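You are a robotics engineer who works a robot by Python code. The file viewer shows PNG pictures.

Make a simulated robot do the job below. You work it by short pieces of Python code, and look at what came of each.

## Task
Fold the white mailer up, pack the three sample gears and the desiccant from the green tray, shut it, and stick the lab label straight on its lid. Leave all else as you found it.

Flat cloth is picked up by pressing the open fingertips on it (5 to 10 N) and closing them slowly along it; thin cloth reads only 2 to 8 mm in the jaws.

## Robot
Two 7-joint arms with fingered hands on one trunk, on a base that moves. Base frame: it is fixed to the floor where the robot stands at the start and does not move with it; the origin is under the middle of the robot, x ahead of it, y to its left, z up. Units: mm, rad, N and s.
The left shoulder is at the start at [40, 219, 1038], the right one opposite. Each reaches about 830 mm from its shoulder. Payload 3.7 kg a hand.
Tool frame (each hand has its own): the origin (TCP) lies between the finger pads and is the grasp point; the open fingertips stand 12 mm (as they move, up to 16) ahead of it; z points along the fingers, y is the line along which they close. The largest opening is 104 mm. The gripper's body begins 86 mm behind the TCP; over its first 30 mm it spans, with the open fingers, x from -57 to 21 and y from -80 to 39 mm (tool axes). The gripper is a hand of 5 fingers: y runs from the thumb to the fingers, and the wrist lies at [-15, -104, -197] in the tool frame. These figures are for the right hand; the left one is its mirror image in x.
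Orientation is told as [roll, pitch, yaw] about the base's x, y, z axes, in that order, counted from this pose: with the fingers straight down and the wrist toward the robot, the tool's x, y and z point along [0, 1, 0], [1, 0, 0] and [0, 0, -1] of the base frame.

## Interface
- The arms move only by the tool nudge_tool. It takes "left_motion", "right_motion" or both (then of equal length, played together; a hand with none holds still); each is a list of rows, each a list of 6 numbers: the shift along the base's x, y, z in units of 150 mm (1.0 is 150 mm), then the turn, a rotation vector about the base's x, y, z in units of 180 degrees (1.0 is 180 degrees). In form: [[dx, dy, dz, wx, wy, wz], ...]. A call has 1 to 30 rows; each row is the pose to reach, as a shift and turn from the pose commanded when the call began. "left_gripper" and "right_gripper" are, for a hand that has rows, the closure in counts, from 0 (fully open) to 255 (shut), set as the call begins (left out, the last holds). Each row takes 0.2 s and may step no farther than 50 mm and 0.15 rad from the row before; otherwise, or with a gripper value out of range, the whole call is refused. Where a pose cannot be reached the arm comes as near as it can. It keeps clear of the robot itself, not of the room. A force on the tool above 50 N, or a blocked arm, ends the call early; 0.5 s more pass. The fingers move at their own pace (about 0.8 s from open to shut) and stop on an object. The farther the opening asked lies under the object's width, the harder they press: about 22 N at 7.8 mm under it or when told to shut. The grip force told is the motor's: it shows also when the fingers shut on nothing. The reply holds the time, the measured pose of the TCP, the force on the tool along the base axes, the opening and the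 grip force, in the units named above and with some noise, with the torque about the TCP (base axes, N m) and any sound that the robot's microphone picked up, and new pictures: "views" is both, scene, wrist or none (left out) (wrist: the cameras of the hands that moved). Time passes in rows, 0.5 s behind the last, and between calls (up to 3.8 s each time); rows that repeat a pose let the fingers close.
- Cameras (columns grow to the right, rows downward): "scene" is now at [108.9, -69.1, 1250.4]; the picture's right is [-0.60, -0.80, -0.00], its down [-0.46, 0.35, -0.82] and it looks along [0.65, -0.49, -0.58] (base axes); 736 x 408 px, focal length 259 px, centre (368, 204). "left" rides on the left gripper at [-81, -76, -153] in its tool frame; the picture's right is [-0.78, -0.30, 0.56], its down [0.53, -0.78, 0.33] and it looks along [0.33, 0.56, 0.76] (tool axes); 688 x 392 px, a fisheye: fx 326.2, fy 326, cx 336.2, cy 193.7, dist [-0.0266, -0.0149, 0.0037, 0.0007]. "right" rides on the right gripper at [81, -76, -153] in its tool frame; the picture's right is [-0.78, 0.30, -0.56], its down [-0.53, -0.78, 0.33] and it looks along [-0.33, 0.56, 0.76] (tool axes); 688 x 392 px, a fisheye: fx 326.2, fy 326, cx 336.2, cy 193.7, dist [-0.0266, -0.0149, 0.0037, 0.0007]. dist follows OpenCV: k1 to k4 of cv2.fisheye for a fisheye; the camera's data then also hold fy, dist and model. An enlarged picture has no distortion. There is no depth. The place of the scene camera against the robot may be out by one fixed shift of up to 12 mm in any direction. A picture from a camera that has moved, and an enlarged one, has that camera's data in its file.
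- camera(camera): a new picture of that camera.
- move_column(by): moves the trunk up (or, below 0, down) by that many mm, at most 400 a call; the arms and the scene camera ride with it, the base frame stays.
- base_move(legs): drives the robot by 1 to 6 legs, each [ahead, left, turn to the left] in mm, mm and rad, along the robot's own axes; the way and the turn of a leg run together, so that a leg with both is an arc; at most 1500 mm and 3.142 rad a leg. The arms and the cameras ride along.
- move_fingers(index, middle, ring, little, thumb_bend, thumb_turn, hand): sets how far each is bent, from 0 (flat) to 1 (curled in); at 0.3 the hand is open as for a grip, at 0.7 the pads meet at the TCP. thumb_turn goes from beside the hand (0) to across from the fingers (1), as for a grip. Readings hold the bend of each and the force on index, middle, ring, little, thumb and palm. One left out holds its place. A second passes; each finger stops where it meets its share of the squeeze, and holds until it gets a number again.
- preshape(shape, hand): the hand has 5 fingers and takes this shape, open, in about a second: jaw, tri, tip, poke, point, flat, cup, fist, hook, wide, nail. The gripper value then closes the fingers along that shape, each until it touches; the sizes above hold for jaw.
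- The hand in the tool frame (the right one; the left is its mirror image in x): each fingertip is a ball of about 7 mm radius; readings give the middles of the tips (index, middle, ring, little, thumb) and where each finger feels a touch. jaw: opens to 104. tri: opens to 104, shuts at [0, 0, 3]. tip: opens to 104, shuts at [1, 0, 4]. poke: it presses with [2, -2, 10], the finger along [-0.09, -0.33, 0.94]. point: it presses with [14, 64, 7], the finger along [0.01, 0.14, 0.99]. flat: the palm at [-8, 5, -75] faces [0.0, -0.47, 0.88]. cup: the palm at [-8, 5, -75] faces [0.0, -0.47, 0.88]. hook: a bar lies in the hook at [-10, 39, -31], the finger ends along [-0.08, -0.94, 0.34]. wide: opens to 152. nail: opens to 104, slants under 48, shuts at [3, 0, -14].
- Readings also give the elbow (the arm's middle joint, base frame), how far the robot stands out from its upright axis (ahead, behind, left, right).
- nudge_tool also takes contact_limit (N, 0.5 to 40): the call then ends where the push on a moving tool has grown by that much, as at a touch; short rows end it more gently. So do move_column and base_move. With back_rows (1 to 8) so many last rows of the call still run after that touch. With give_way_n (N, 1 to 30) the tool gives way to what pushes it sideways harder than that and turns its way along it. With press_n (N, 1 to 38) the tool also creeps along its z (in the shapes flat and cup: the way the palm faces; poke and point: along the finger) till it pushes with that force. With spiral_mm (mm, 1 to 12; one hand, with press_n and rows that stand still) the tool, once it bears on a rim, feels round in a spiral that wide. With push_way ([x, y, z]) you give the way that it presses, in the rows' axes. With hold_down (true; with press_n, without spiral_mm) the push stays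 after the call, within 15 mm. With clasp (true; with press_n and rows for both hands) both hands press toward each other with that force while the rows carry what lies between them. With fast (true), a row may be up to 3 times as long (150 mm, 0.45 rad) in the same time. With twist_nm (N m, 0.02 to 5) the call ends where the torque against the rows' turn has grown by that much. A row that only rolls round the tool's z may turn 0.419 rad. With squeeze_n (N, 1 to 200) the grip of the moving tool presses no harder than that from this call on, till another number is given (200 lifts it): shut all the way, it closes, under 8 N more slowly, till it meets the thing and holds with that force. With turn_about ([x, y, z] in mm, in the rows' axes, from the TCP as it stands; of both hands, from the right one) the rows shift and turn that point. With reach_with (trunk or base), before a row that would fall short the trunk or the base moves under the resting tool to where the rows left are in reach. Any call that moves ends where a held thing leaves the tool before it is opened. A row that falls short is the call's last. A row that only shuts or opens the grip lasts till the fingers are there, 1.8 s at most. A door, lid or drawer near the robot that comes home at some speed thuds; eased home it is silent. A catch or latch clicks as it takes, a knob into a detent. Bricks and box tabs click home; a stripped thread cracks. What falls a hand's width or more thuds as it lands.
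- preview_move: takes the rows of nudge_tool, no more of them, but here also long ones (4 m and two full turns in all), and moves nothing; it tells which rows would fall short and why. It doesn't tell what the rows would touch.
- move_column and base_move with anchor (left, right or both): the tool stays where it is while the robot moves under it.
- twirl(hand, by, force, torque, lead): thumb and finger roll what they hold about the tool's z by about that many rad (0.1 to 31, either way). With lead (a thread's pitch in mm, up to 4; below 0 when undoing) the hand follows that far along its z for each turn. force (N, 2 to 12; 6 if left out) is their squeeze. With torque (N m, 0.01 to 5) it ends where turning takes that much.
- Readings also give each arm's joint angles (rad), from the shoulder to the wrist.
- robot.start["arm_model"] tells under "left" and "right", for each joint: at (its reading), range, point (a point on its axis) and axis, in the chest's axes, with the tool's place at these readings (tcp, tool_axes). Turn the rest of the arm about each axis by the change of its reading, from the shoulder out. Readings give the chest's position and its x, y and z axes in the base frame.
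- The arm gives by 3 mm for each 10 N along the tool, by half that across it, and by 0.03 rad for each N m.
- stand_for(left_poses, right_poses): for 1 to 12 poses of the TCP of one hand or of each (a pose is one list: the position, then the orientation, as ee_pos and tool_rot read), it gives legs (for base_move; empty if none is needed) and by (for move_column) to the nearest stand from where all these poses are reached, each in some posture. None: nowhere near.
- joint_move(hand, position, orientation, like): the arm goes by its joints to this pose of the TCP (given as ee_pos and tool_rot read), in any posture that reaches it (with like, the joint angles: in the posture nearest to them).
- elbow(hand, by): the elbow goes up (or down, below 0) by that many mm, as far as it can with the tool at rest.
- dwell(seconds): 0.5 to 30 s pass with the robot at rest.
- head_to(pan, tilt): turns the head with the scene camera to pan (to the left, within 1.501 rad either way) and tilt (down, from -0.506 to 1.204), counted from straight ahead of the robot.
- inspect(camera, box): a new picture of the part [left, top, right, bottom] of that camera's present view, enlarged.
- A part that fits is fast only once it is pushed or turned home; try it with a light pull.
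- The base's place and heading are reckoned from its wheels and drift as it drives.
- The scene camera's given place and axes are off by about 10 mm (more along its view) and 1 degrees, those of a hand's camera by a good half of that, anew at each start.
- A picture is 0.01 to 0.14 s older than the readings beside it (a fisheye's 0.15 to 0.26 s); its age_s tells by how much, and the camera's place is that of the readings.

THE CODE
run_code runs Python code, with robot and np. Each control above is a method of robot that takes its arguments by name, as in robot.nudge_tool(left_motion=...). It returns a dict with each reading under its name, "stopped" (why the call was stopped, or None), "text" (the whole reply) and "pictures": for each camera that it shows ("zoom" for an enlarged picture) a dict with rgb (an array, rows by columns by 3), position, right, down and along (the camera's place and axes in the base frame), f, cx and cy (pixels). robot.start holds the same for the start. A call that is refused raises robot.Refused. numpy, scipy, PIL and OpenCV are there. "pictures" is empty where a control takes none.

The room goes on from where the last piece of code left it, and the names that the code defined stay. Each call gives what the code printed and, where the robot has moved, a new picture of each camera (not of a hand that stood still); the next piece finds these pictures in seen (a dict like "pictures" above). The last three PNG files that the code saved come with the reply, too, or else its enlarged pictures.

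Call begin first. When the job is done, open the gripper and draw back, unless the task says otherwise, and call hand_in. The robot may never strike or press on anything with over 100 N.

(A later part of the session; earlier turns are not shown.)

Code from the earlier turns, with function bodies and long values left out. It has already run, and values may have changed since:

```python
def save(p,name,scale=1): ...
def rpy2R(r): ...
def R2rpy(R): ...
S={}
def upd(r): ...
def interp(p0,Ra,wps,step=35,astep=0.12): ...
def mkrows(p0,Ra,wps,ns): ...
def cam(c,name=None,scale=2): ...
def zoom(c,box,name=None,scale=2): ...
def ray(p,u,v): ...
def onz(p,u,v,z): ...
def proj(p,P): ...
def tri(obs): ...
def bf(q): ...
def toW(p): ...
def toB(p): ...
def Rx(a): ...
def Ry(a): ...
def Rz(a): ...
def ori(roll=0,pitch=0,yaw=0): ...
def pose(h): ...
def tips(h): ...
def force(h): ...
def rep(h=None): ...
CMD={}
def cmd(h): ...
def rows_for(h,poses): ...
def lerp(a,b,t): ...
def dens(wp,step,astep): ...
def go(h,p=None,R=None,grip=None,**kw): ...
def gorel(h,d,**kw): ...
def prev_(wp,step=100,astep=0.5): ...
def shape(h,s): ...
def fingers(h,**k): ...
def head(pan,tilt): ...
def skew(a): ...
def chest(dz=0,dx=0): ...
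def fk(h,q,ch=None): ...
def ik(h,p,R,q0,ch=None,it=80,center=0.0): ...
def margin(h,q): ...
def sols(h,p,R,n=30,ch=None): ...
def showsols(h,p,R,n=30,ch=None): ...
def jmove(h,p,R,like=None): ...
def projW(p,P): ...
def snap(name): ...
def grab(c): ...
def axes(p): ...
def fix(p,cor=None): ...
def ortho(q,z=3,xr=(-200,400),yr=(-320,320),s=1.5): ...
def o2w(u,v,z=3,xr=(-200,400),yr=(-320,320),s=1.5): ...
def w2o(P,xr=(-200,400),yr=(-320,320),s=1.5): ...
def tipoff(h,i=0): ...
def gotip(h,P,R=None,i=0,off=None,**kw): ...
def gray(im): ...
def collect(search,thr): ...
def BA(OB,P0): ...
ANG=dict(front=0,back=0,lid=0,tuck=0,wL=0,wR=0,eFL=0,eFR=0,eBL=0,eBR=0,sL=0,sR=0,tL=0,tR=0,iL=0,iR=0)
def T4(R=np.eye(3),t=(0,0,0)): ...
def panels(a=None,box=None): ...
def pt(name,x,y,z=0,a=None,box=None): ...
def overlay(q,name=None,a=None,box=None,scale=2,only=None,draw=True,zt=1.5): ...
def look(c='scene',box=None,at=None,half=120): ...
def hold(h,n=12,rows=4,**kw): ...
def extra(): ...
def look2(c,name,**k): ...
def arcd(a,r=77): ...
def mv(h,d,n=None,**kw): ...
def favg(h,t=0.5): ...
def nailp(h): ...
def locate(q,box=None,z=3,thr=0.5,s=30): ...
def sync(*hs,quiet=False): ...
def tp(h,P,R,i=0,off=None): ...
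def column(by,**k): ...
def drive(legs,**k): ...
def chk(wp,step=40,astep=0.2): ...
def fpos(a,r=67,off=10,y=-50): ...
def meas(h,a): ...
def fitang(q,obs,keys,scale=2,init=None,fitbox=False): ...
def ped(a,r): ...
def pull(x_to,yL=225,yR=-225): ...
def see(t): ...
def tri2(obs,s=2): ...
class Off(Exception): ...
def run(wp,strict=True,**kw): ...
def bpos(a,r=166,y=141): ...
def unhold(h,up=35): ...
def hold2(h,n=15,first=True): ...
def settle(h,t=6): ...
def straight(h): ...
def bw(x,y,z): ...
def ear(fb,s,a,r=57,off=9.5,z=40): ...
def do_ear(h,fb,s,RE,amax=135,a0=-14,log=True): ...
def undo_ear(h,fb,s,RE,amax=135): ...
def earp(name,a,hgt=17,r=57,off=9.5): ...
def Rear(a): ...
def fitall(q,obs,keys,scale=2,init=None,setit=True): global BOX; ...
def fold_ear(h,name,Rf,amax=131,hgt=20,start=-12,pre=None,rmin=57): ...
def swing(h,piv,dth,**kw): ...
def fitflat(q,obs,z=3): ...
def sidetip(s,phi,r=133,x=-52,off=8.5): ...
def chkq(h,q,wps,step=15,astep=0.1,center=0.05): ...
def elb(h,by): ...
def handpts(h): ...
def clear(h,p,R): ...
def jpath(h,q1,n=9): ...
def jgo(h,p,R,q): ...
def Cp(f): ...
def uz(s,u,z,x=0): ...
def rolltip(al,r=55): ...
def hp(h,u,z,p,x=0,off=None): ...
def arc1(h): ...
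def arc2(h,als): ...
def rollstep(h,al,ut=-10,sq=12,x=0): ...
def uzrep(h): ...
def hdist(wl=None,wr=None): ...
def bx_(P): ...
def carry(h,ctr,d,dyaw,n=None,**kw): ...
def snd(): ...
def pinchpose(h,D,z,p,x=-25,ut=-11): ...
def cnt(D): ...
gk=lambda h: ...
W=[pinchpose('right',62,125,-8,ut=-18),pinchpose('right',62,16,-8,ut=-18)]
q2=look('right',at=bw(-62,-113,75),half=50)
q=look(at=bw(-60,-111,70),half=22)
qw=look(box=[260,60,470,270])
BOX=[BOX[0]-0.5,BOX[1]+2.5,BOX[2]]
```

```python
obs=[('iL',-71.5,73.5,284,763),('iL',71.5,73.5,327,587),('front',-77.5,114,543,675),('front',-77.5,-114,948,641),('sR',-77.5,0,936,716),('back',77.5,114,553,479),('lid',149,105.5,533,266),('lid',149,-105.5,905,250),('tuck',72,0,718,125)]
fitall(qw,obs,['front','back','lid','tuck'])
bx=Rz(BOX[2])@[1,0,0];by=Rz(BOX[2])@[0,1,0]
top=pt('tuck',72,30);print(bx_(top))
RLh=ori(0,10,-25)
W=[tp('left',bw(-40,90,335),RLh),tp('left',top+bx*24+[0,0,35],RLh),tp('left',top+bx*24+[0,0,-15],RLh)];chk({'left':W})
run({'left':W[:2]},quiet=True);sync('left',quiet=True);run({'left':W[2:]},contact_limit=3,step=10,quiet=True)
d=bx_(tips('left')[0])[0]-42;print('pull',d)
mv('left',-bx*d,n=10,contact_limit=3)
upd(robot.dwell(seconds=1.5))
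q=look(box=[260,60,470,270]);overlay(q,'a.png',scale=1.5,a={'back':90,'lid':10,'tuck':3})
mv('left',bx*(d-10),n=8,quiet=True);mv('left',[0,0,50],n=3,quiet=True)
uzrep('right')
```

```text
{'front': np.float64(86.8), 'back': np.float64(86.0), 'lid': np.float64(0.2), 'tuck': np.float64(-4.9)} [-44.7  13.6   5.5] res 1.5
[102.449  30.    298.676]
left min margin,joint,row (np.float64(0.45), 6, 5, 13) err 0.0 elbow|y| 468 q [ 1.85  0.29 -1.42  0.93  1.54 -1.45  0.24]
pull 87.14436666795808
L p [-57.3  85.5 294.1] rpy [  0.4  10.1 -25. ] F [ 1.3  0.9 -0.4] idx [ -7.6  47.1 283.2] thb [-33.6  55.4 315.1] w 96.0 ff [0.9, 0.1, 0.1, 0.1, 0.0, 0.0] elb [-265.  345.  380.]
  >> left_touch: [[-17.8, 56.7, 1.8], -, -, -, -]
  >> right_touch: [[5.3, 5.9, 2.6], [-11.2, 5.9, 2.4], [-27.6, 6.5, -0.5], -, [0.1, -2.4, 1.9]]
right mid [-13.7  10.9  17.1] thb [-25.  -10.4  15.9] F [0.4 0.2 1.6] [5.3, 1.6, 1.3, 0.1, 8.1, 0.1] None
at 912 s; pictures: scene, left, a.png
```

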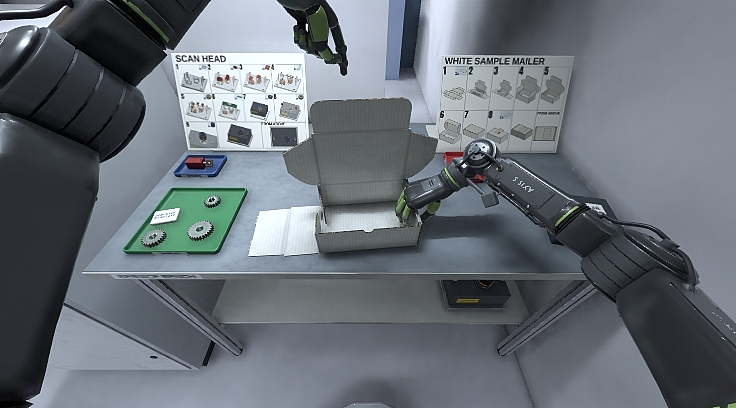

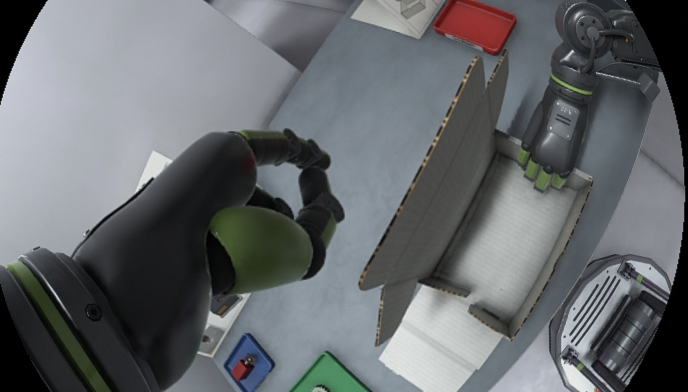

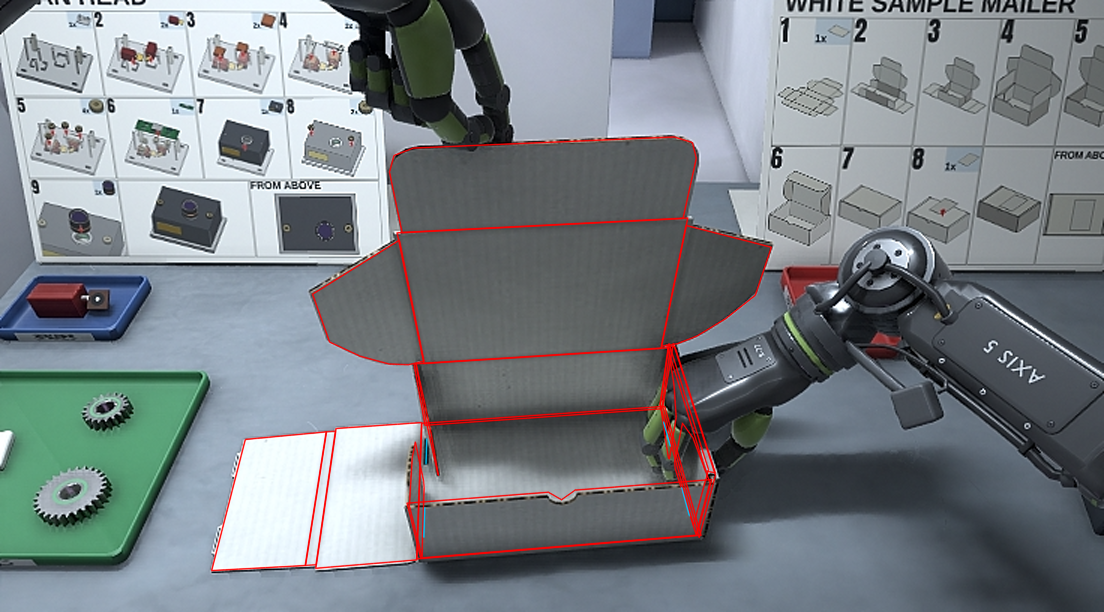

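```python
RLf=ori(0,12,-50)
W=[tp('left',bw(-60,30,335),RLh),tp('left',bw(-104,-30,190),RLf),tp('left',bw(-102,-45,110),RLf)];chk({'left':W})
run({'left':W},quiet=True);sync('left',quiet=True)
gotip('left',bw(-102,-45,62),contact_limit=3,step=12,quiet=True)
mv('left',bx*17.5,n=8,contact_limit=3);upd(robot.dwell(seconds=1))
mv('left',-bx*12,n=2,quiet=True);mv('left',[0,0,55],n=3,quiet=True)
RLp=ori(0,0,-28);tc=bx_((tips('right')[0]+tips('right')[4])/2);print(tc)
T=bw(-63,tc[1]+5.5,84)
print(hdist(tp('left',T,RLp)))
run({'left':[tp('left',T+[-10,25,35],RLp),tp('left',T+[0,0,12],RLp)]},step=12,quiet=True,contact_limit=3);sync('left',quiet=True);print(bx_(tips('left')[0]))
q2=look('right',at=T,half=50);overlay(q2,'b.png',draw=False,scale=1.3)
q3=look('left',at=T,half=45);overlay(q3,'c.png',draw=False,scale=1.3)
q=look(at=T,half=25);overlay(q,'a.png',draw=False,scale=1.5)
```

```text
left min margin,joint,row (np.float64(0.44), 6, 0, 12) err 0.0 elbow|y| 381 q [ 1.58  0.51 -1.52  1.92  1.36 -1.25  0.58]
L p [-151.2   15.9   74.7] rpy [  0.2  12.  -50.1] F [-2.4  0.2  0.2] idx [-124.   -38.3   62. ] thb [-142.   -21.9   94.6] w 96.2 ff [2.2, 0.1, 0.0, 0.0, 0.1, 0.0] elb [-271.  353.  254.]
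  >> left_touch: [[-8.0, 61.8, -18.0], -, -, -, -]
  >> right_touch: [[6.1, 6.2, 3.2], [-11.4, 6.2, 3.2], [-28.1, 6.2, 0.1], -, [-0.4, -2.2, 1.8]]
[ -29.094 -117.635   15.657]
(9, np.int64(0), np.int64(11))
[ -62.373 -111.577   96.774]
at 931 s; pictures: scene, left, b.png, c.png, a.png
```

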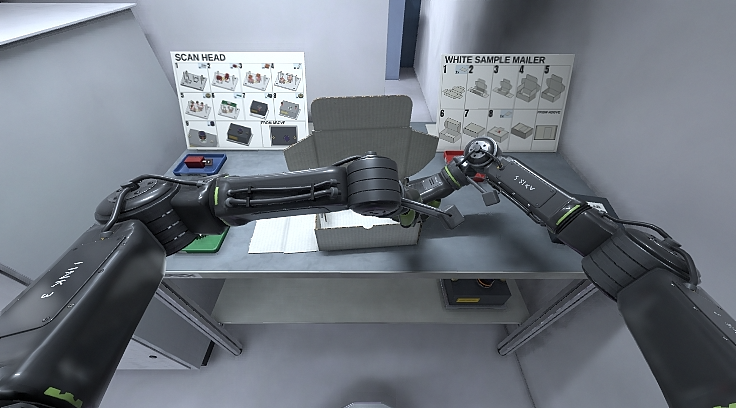

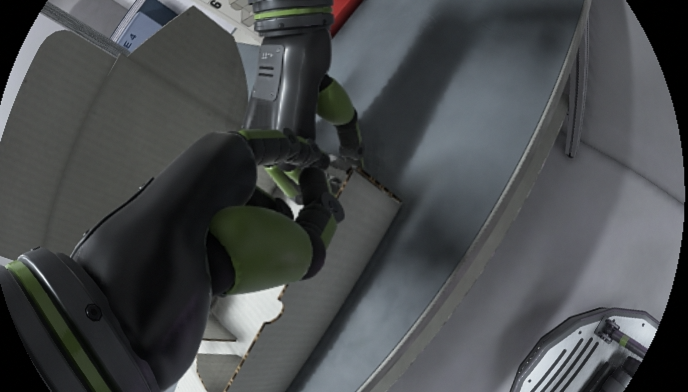

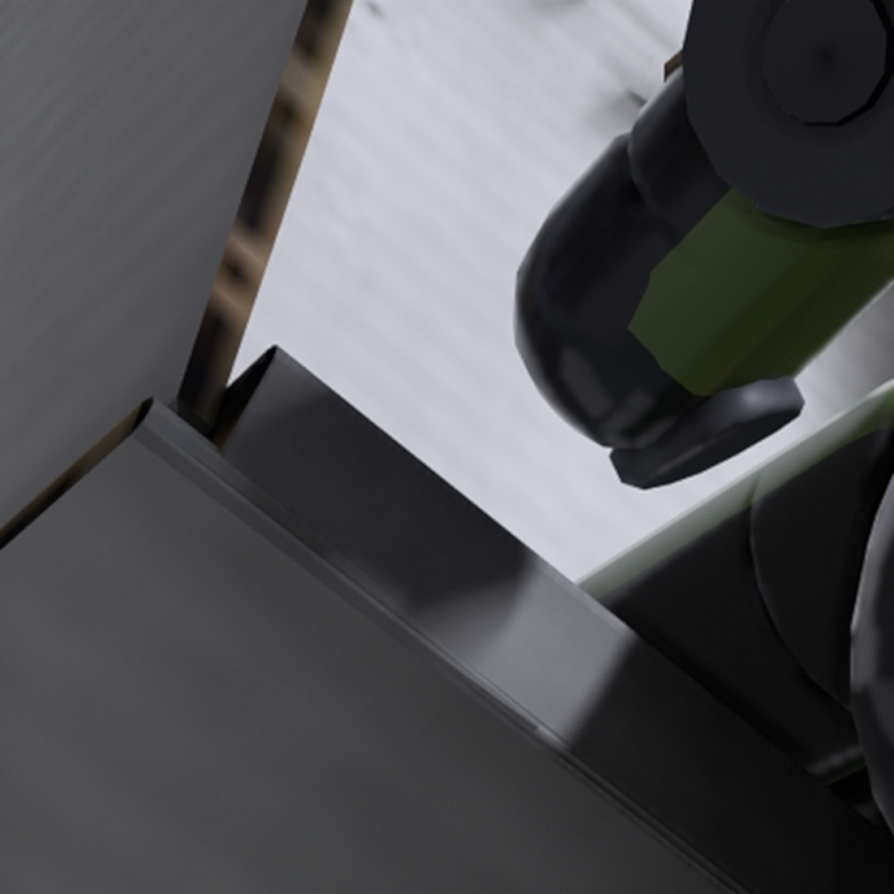

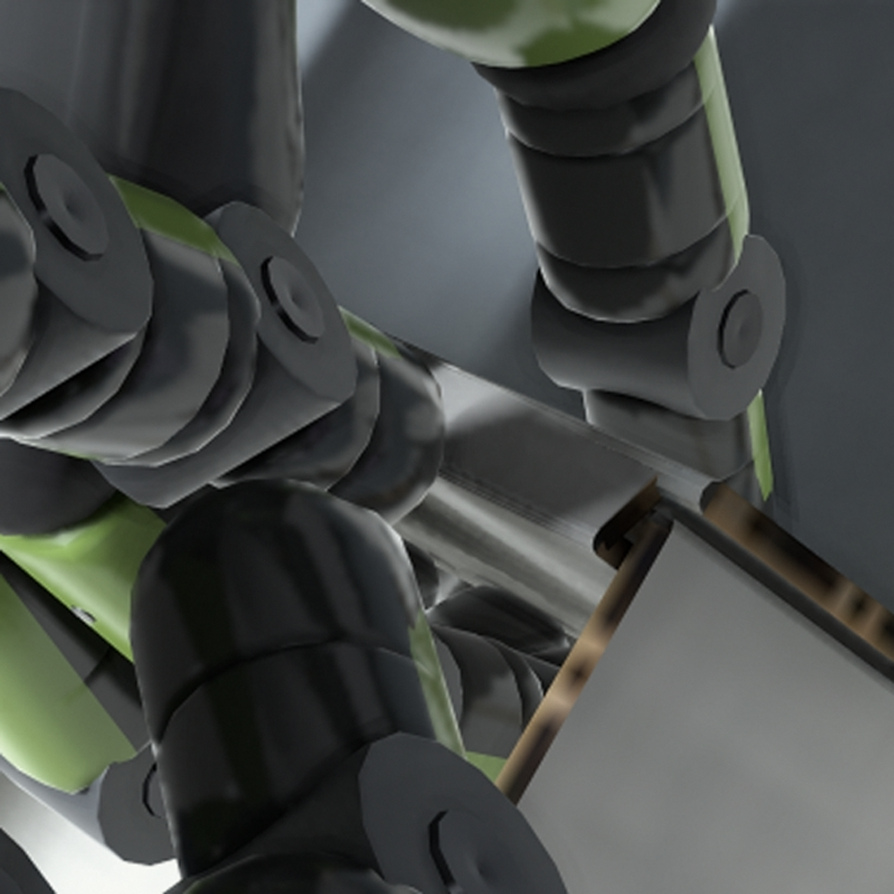

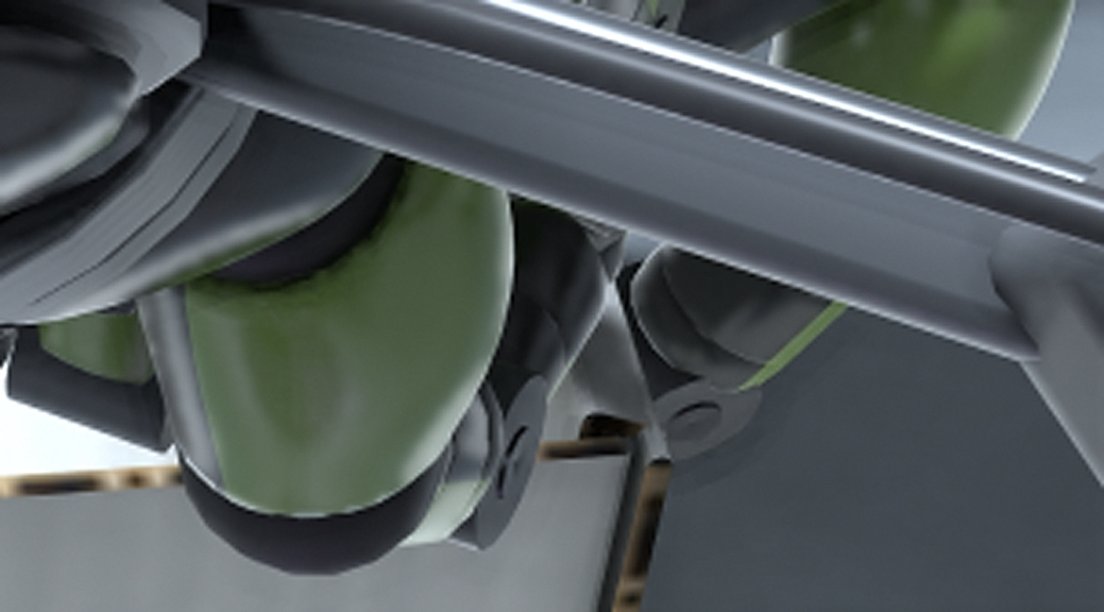

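```python
k=2/1.3
Pi,e1=tri2([(q2,275*k,347*k),(q3,600*k,538*k)]);Po,e2=tri2([(q2,150*k,398*k),(q3,712*k,485*k)])
print(bx_(Pi).round(1),e1,bx_(Po).round(1),e2)
cur=bx_(cmd('left')[0]+cmd('left')[1]@[-14,63.5,-0.5]);print('tip',cur.round(1))
dy=float(np.clip(bx_(Pi)[1]-0.5-cur[1],-4,4));print('dy',dy)
mv('left',by*dy,n=1,quiet=True)
mv('left',[0,0,-7],n=5,contact_limit=1.5,quiet=True)
back=-(RLp@[0,1,0])
print(bx_(tips('left')[0]).round(1),force('left').round(1),S['left_touch'][0])
for k in range(9):
    mv('left',back*1.3+[0,0,-3],n=2,quiet=True);CMD.pop('left',None)
    print(bx_(tips('left')[0]).round(1),force('left').round(1),S['left_touch'][0],S['right_width'],S['right_finger forces'][4],snd())
    if snd() or force('left')[2]>22: break
uzrep('right')
q2=look('right',at=T,half=50);overlay(q2,'b.png',draw=False,scale=1.3)
q3=look('left',at=T,half=45);overlay(q3,'c.png',draw=False,scale=1.3)
```

```text
[ -74.3 -111.3   81.7] [1.9171985205410342, 1.9171985205410154] [ -78.9 -118.    79.6] [1.8986783298616925, 1.8986783298616725]
tip [ -62.3 -111.6   96.7]
dy -0.16417864502157897
[ -62.1 -111.6   89.3] [ 0.6 -0.4 -0.5] [-7.8, 63.0, -17.9]
[ -63.7 -111.4   88.8] [-1.5  0.1  2.3] [-14.0, 67.9, 5.0] 10.2 7.7 []
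[ -63.1 -110.3   87.5] [-0.7  1.2  4.8] [-15.0, 68.9, 3.6] 10.2 8.0 []
[ -63.4 -109.4   88.7] [-0.7  0.8  7.8] [-15.3, 70.7, 4.2] 10.2 7.9 []
[ -63.9 -111.4   87.5] [ 0.1 -0.2 10.9] [-15.1, 70.4, 3.7] 10.2 7.8 []
[ -63.1 -109.6   87.8] [ 1.7 -0.2 14.4] [-14.4, 70.0, 3.5] 10.1 7.9 []
[ -63.4 -110.9   87.3] [ 1.3  0.7 16.5] [-14.4, 71.1, 3.6] 10.1 8.3 []
[ -63.9 -110.3   87.2] [ 4.2  0.1 18.9] [-13.4, 70.4, 3.5] 10.1 8.4 ['heard: click, click']
right mid [-13.9  10.1  14.9] thb [-25.3 -10.6  15.6] F [ 1.3 -0.4  0.6] [5.2, 1.6, 1.2, 0.0, 8.4, 0.0] None
at 939 s; pictures: scene, left, b.png, c.png
```

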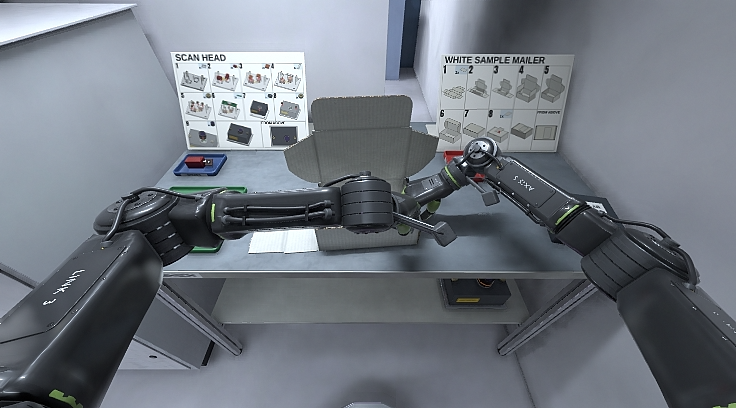

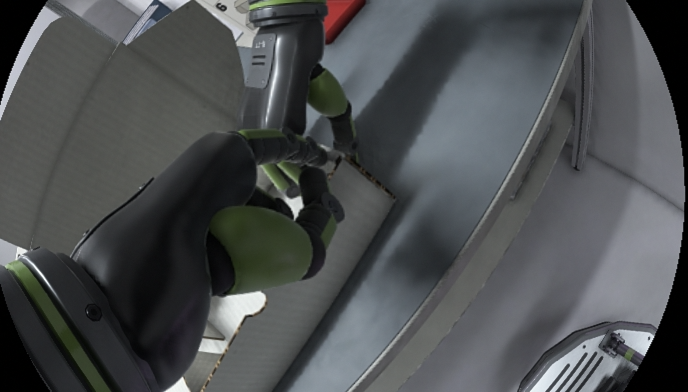

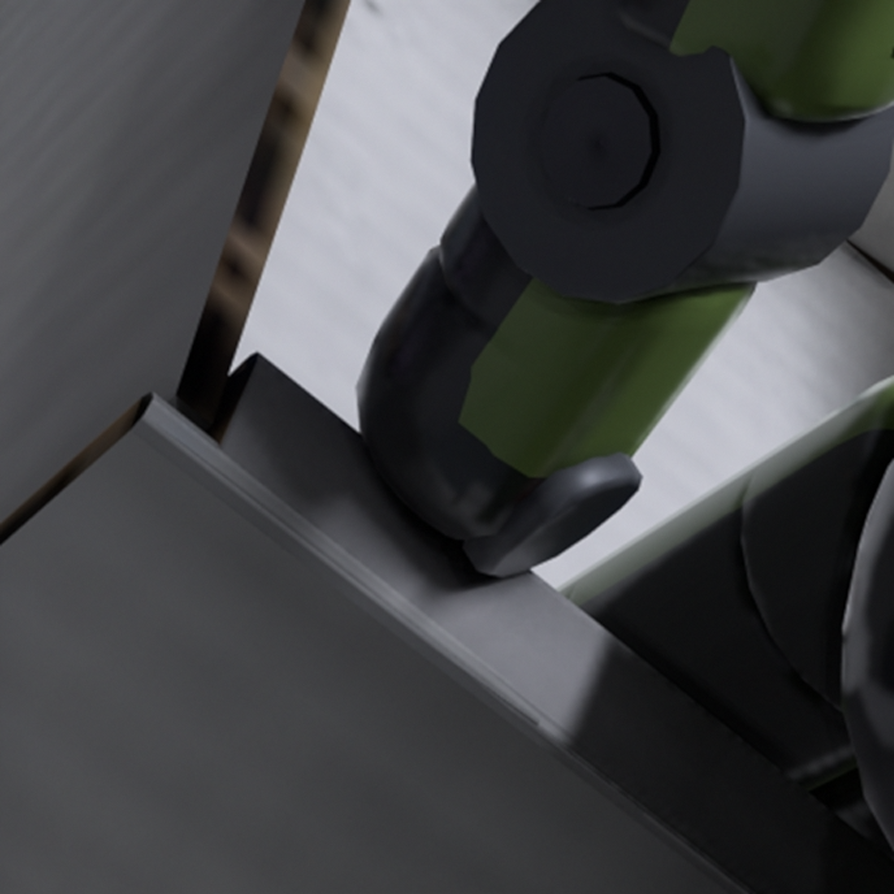

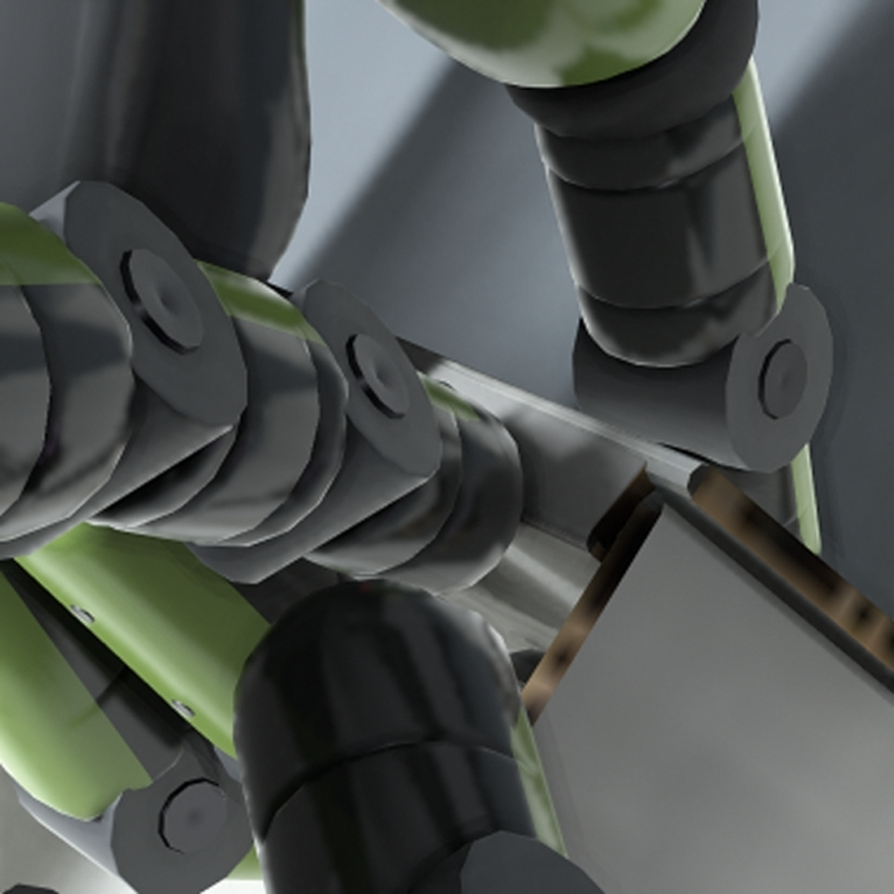

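```python
mv('left',back*0.8+[0,0,-3],n=2,quiet=True);CMD.pop('left',None);print(bx_(tips('left')[0]).round(1),force('left').round(1),snd())
mv('left',-back*8+[0,0,28],n=5,quiet=True);CMD.pop('left',None);print(snd())
mv('left',back*10+[0,0,25],n=3,quiet=True);CMD.pop('left',None)
run({'left':[tp('left',bw(-60,110,150),ori(0,-5,-80))]},quiet=True)
go('right',grip=170,quiet=True);upd(robot.dwell(seconds=0.6));uzrep('right');print(snd())
mv('right',[0,0,100]-bx*8,n=7,quiet=True,contact_limit=3)
mv('right',-by*90-bx*60+[0,0,20],n=5,quiet=True)
q=look(at=bw(0,-105,35),half=40);overlay(q,'b.png',draw=False,scale=1.7)
q3=look('left',at=bw(0,-110,20),half=60);overlay(q3,'c.png',draw=False,scale=1.5)
qw=look(box=[240,170,470,298]);overlay(qw,'a.png',draw=True,a={'front':89,'back':89,'tR':85,'iR':95},only=['base','sL','iL','eFL','eBL','front'])
```

```text
[ -64.1 -108.7   85.9] [ 3.8 -0.6 20.7] ['heard: click, click']
!! off left 17.0 0.07
[]
right mid [-14.9  23.7  18.3] thb [-25.1 -25.4  12.4] F [-1.  -0.3  0.2] [0.0, 0.0, 0.0, 0.0, 0.0, 0.0] None
[]
at 953 s; pictures: scene, right, left, b.png, c.png, a.png
```

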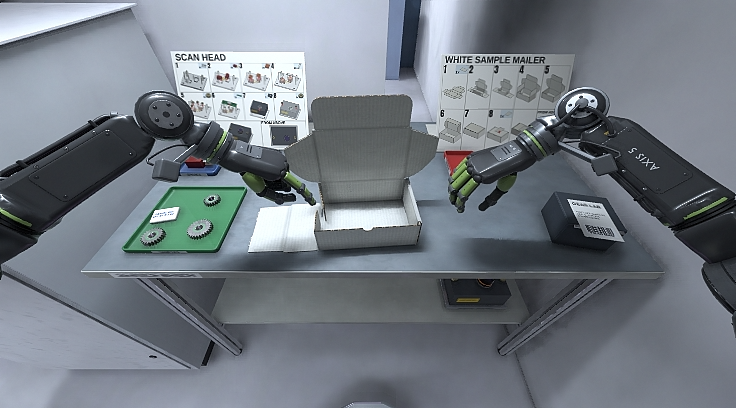

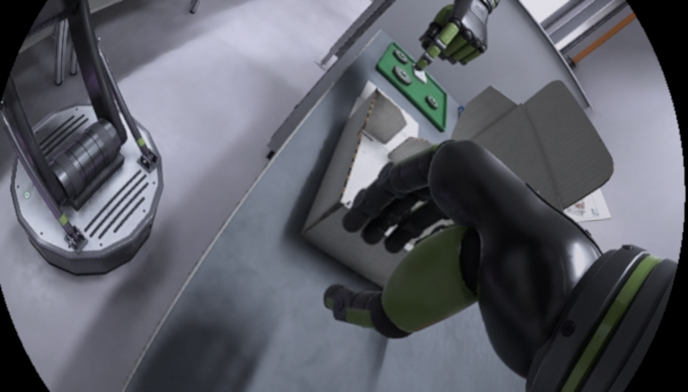

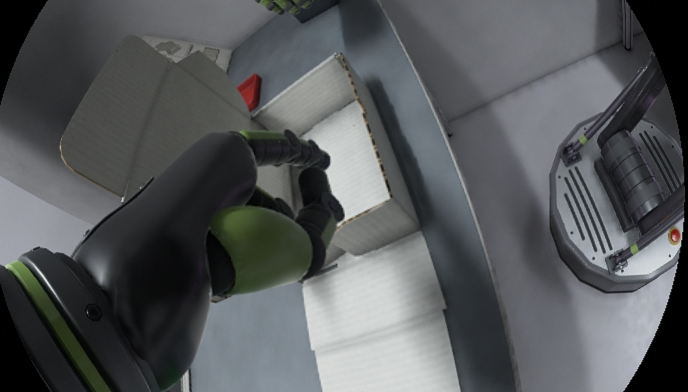

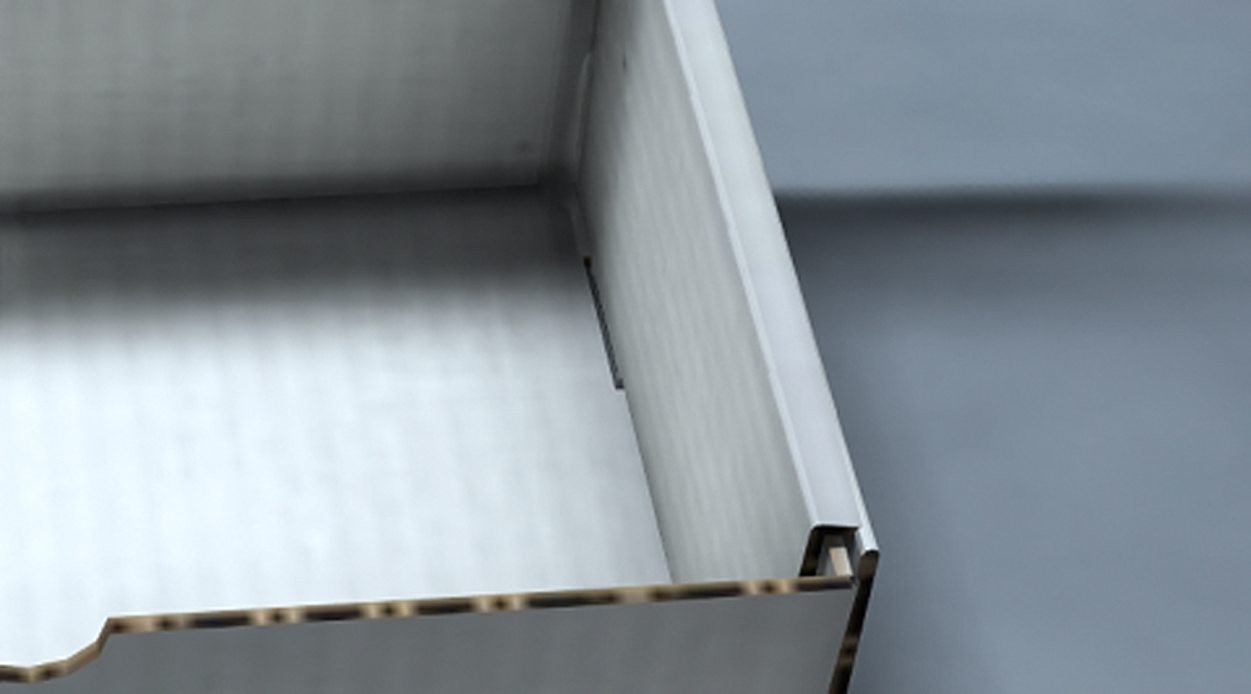

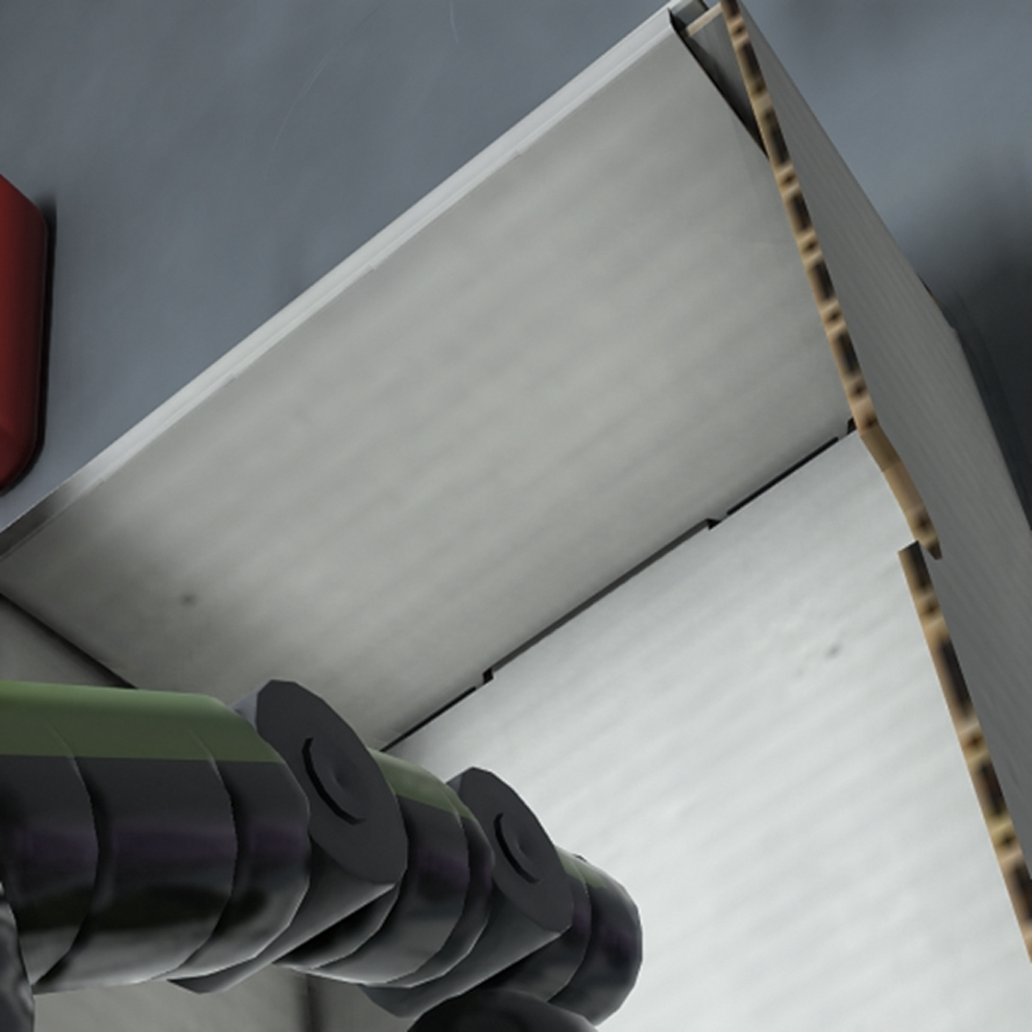

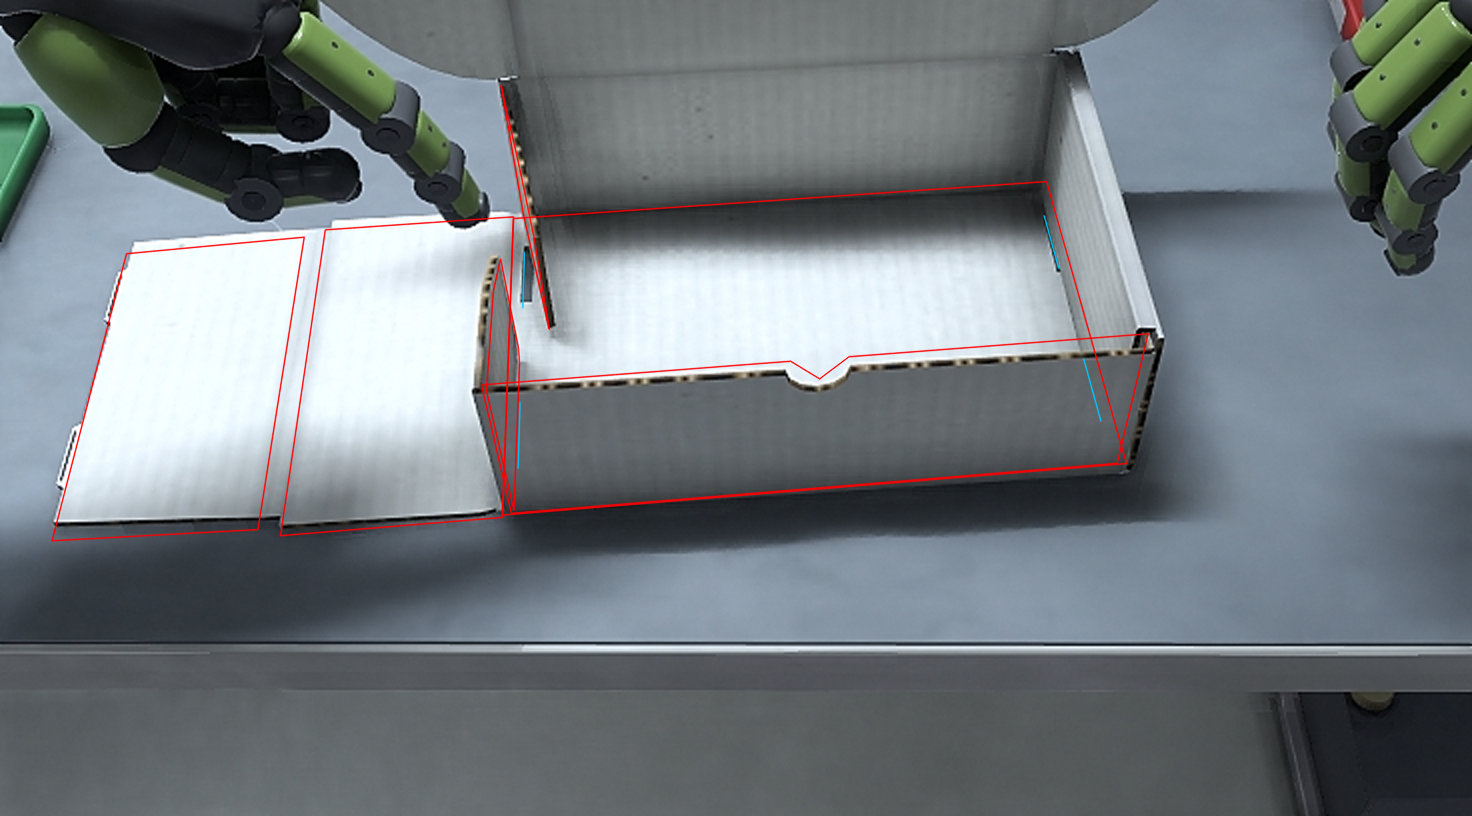

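```python
obs=[('iL',-71.5,73.5,54,522),('iL',71.5,73.5,134,242),('sL',-77.5,80,282,525),('sL',77.5,80,333,220),('front',-77.5,114,476,391),('front',-77.5,-114,1150,350),('sR',-77.5,0,1130,470),('back',77.5,114,502,79)]
ANG.update(sR=90,tR=85,iR=95);fitall(qw,obs,['front','back'])
RL=ori(0,0,-55)
w=pinchpose('right',50,50,0,x=-20,ut=-22)
run({'right':[(w[0]+[0,0,75],w[1])],'left':[tp('left',bw(92,238,45),RL)]},quiet=True,rg=cnt(50));sync('left','right',quiet=True)
run({'right':[w],'left':[tp('left',bw(92,238,12),RL)]},step=12,contact_limit=3)
go('right',grip=255,squeeze_n=4,quiet=True);settle('right',3);uzrep('right')
run({'left':[(None,None)]*7},press_n=3)
B0=list(BOX);B1=[-100,-2,12.5]
def boxmove(P,Ba,Bb): return Rz(Bb[2])@(Rz(-Ba[2])@(np.array(P)-[Ba[0],Ba[1],0]))+[Bb[0],Bb[1],0]
print(boxmove(pose('right')[0],B0,B1)-pose('right')[0],boxmove(bw(78,238,0),B0,B1))
```

```text
{'front': np.float64(85.3), 'back': np.float64(90.7)} [-43.   12.9   4.2] res 2.9
L p [  7.4 317.6  11.4] rpy [ -0.1   0.  -55. ] F [ 0.2 -0.  -0.7] idx [ 32.4 257.4  11.5] thb [  9.8 282.3  38.3] w 0.0 ff [0.1, 0.0, 0.1, 0.0, 0.0, 0.0] elb [-334.  441.  235.]
R p [ -54.1 -104.3   55.2] rpy [ 0.   0.  94.2] F [ 0.6 -0.3  0.8] idx [-62.3 -81.6  50.9] thb [ -52.  -129.3   52.4] w 35.1 ff [0.0, 0.0, 0.0, 0.0, 0.1, 0.0] elb [-292. -354.  234.]
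right [[6.3, 9.3, 3.9], [-11.6, 8.2, 4.4], [-28.1, 7.3, 0.1], [-42.8, 7.7, -12.8], [0.1, -13.2, 3.1]]
right mid [-8.8  8.4 51.2] thb [-20.5 -13.1  52.5] F [-0.8 -0.5  1.5] [0.4, 1.7, 1.2, 0.0, 4.2, 0.0] None
L p [  7.1 317.4   4.7] rpy [  0.   -0.2 -54.9] F [0.3 1.1 1.7] idx [ 31.5 258.    5.1] thb [  9.4 282.   31.7] w 95.8 ff [2.0, 0.1, 0.0, 0.0, 0.0, 0.0] elb [-333.  436.  232.]
  >> left_touch: [[-14.2, 63.3, 5.2], -, -, -, -]
  >> right_touch: [[6.7, 2.4, 4.4], [-9.8, 2.1, 3.7], [-27.6, 1.9, 0.0], -, [0.1, -6.7, 3.0]]
[-39.848 -15.352   0.   ] [-75.362 247.241   0.   ]
at 966 s; pictures: scene, right, left
```

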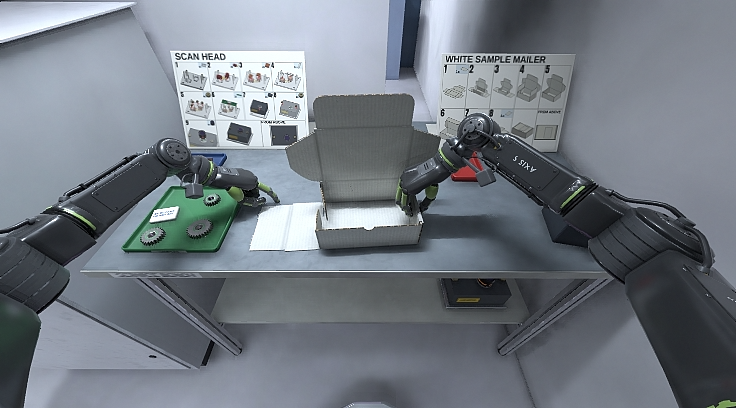

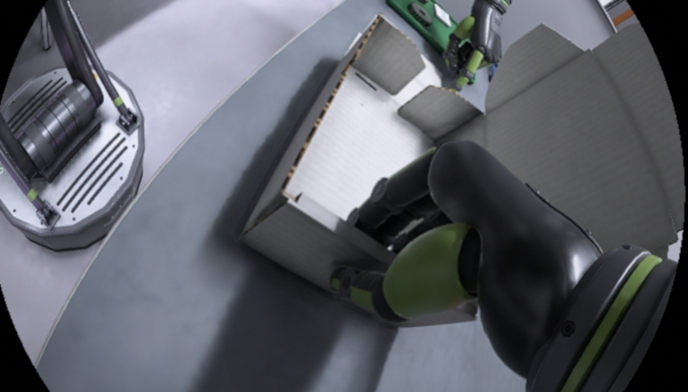

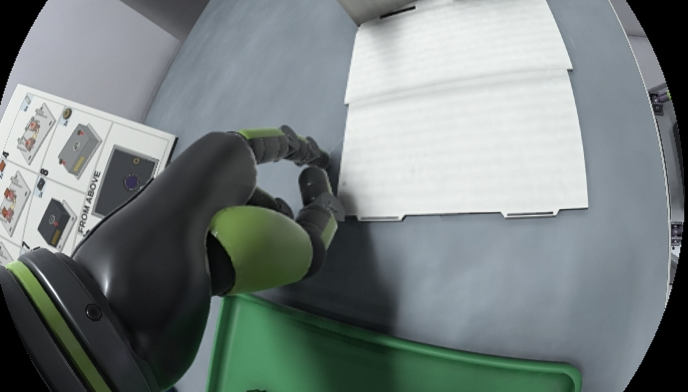

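```python
bx=Rz(BOX[2])@[1,0,0]
mv('left',-bx*11+[0,0,-1],n=3,quiet=True)
B1=[-100,5,12.5]
pl,Rl_=cmd('left');pr,Rr_=cmd('right');tl=pl+Rl_@[-14,63.5,0]
Wl=[];Wr=[]
for t in np.linspace(0,1,17)[1:]:
    Bt=list(np.array(B0)*(1-t)+np.array(B1)*t)
    Wl.append((pl+boxmove(tl,B0,Bt)-tl,Rl_));Wr.append((boxmove(pr,B0,Bt),Rz(Bt[2]-B0[2])@Rr_))
run({'left':Wl,'right':Wr},contact_limit=7)
go('right',grip=150,quiet=True)
run({'left':[(cmd('left')[0]+[8,0,12],None),(cmd('left')[0]+[8,10,110],None)],'right':[(cmd('right')[0]+[0,0,12],None),(cmd('right')[0]+[-10,0,90],None)]},quiet=True)
BOX=B1
qw=look(box=[230,170,470,303]);overlay(qw,'a.png',draw=True,only=['base','sL','iL','eFL','eBL','front'])
```

```text
L p [-97.2 314.7   6.3] rpy [  0.   -0.4 -54.6] F [ 1.7 -1.3  2.8] idx [-73.6 255.5   5.7] thb [-94.8 279.5  33.4] w 0.0 ff [3.4, 0.0, 0.1, 0.0, 0.1, 0.0] elb [-422.  506.  245.]
R p [ -94.5 -112.1   55.5] rpy [  0.1  -0.1 102.6] F [ 0.3  0.1 -0.1] idx [-102.  -105.9   51.7] thb [ -91.7 -125.    52.4] w 5.4 ff [0.6, 2.0, 1.3, 0.0, 3.5, 0.0] elb [-302. -375.  231.]
  >> left_touch: [[-15.5, 62.7, 5.3], -, -, -, -]
  >> right_touch: [[5.9, 1.8, 3.9], [-11.1, 1.9, 5.2], [-27.3, 2.2, 0.1], -, [0.0, -7.5, 3.3]]
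at 974 s; pictures: scene, right, left, a.png
```

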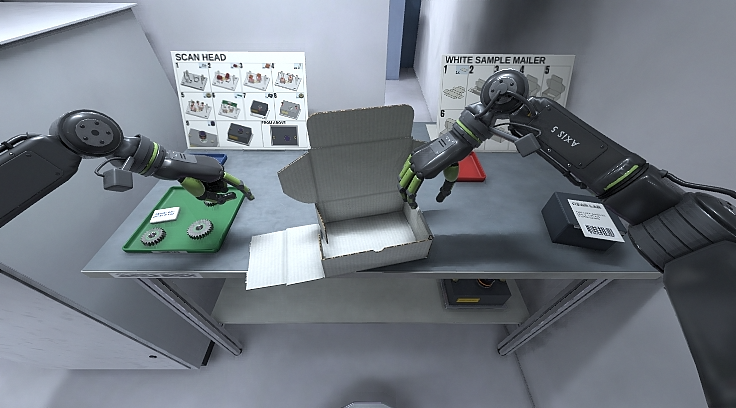

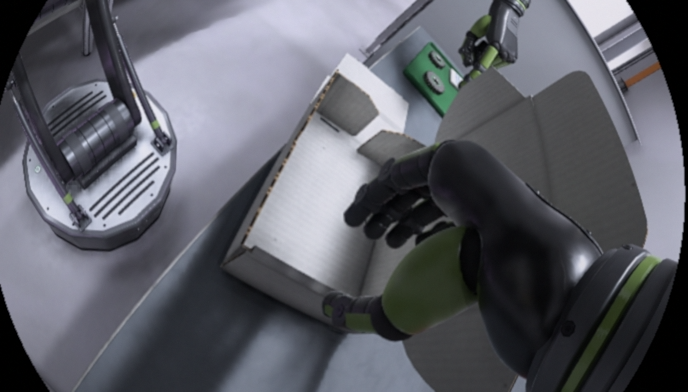

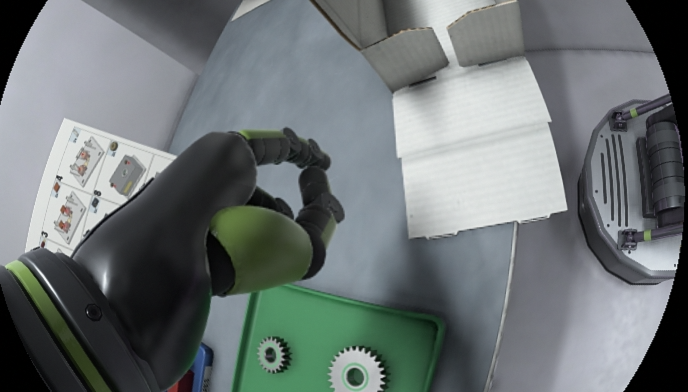

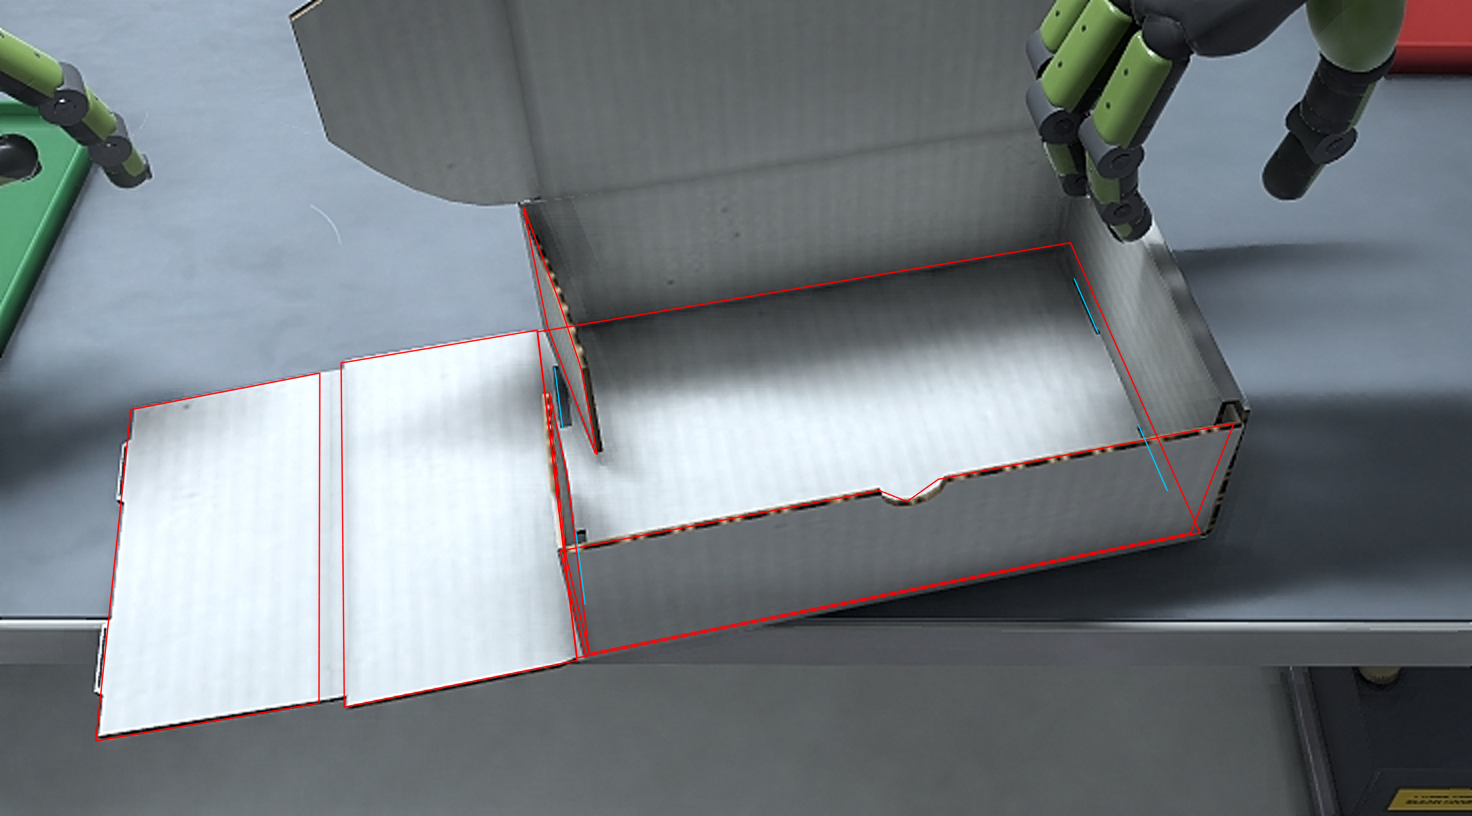

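```python
mv('right',[-25,-15,15],n=2,quiet=True)
shape('right','point');settle('right',3)
RH=ori(0,6,86)
W=[tp('right',bw(-6,16,135),RH),tp('right',bw(-4,18,16),RH)];chk({'right':W})
run({'right':W[:1]},quiet=True);sync('right',quiet=True);run({'right':W[1:]},contact_limit=3,step=15,quiet=True)
hold2('right',15)
qw=look(box=[220,70,470,300]);overlay(qw,'a.png',a={'lid':8,'tuck':0})
```

```text
point [0.26, 0.96, 0.98, 0.96, 0.99, 0.59] [[14.5, 66.7, -1.0], [-9.1, -7.9, -51.5], [-25.0, -9.7, -59.2], [-37.3, -9.7, -60.2], [18.5, 33.4, -27.8]]
right [[13.9, 63.1, 0.1], [-8.4, -7.4, -57.3], [-24.8, -9.4, -62.8], [-37.0, -10.1, -67.1], [18.0, 31.1, -27.1]]
right min margin,joint,row (np.float64(0.49), 7, 2, 6) err 0.0 elbow|y| 395 q [ 1.45  0.49 -1.68  1.44 -1.31  0.95  2.45]
R p [-98.  -43.1  13.2] rpy [ 0.1  4.1 85.9] F [-0.9 -5.  14.7] idx [-107.6   20.     8.6] thb [-113.6   -8.9   38. ] w 0.3 ff [14.4, 0.0, 0.0, 0.1, 0.0, 0.0] elb [-292. -347.  216.]
  >> right_touch: [[14.6, 67.4, 6.1], -, -, -, -]
R p [-98.5 -45.3  13.2] rpy [ 0.1  4.  85.9] F [-0.3 -3.4 13.8] idx [-107.5   19.5    9.7] thb [-114.1  -11.1   38.1] w 0.3 ff [13.9, 0.0, 0.0, 0.1, 0.1, 0.0] elb [-290. -348.  213.]
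  >> right_touch: [[15.0, 69.8, 3.4], -, -, -, -]
R p [-98.1 -44.4  12.1] rpy [ 0.2  3.7 85.7] F [-0.5 -2.3 15.2] idx [-106.5   20.3    7.7] thb [-113.5  -10.4   37.2] w 0.0 ff [15.0, 0.0, 0.1, 0.1, 0.0, 0.0] elb [-295. -348.  210.]
  >> right_touch: [[15.3, 68.4, 5.5], -, -, -, -]
at 991 s; pictures: scene, right, a.png
```

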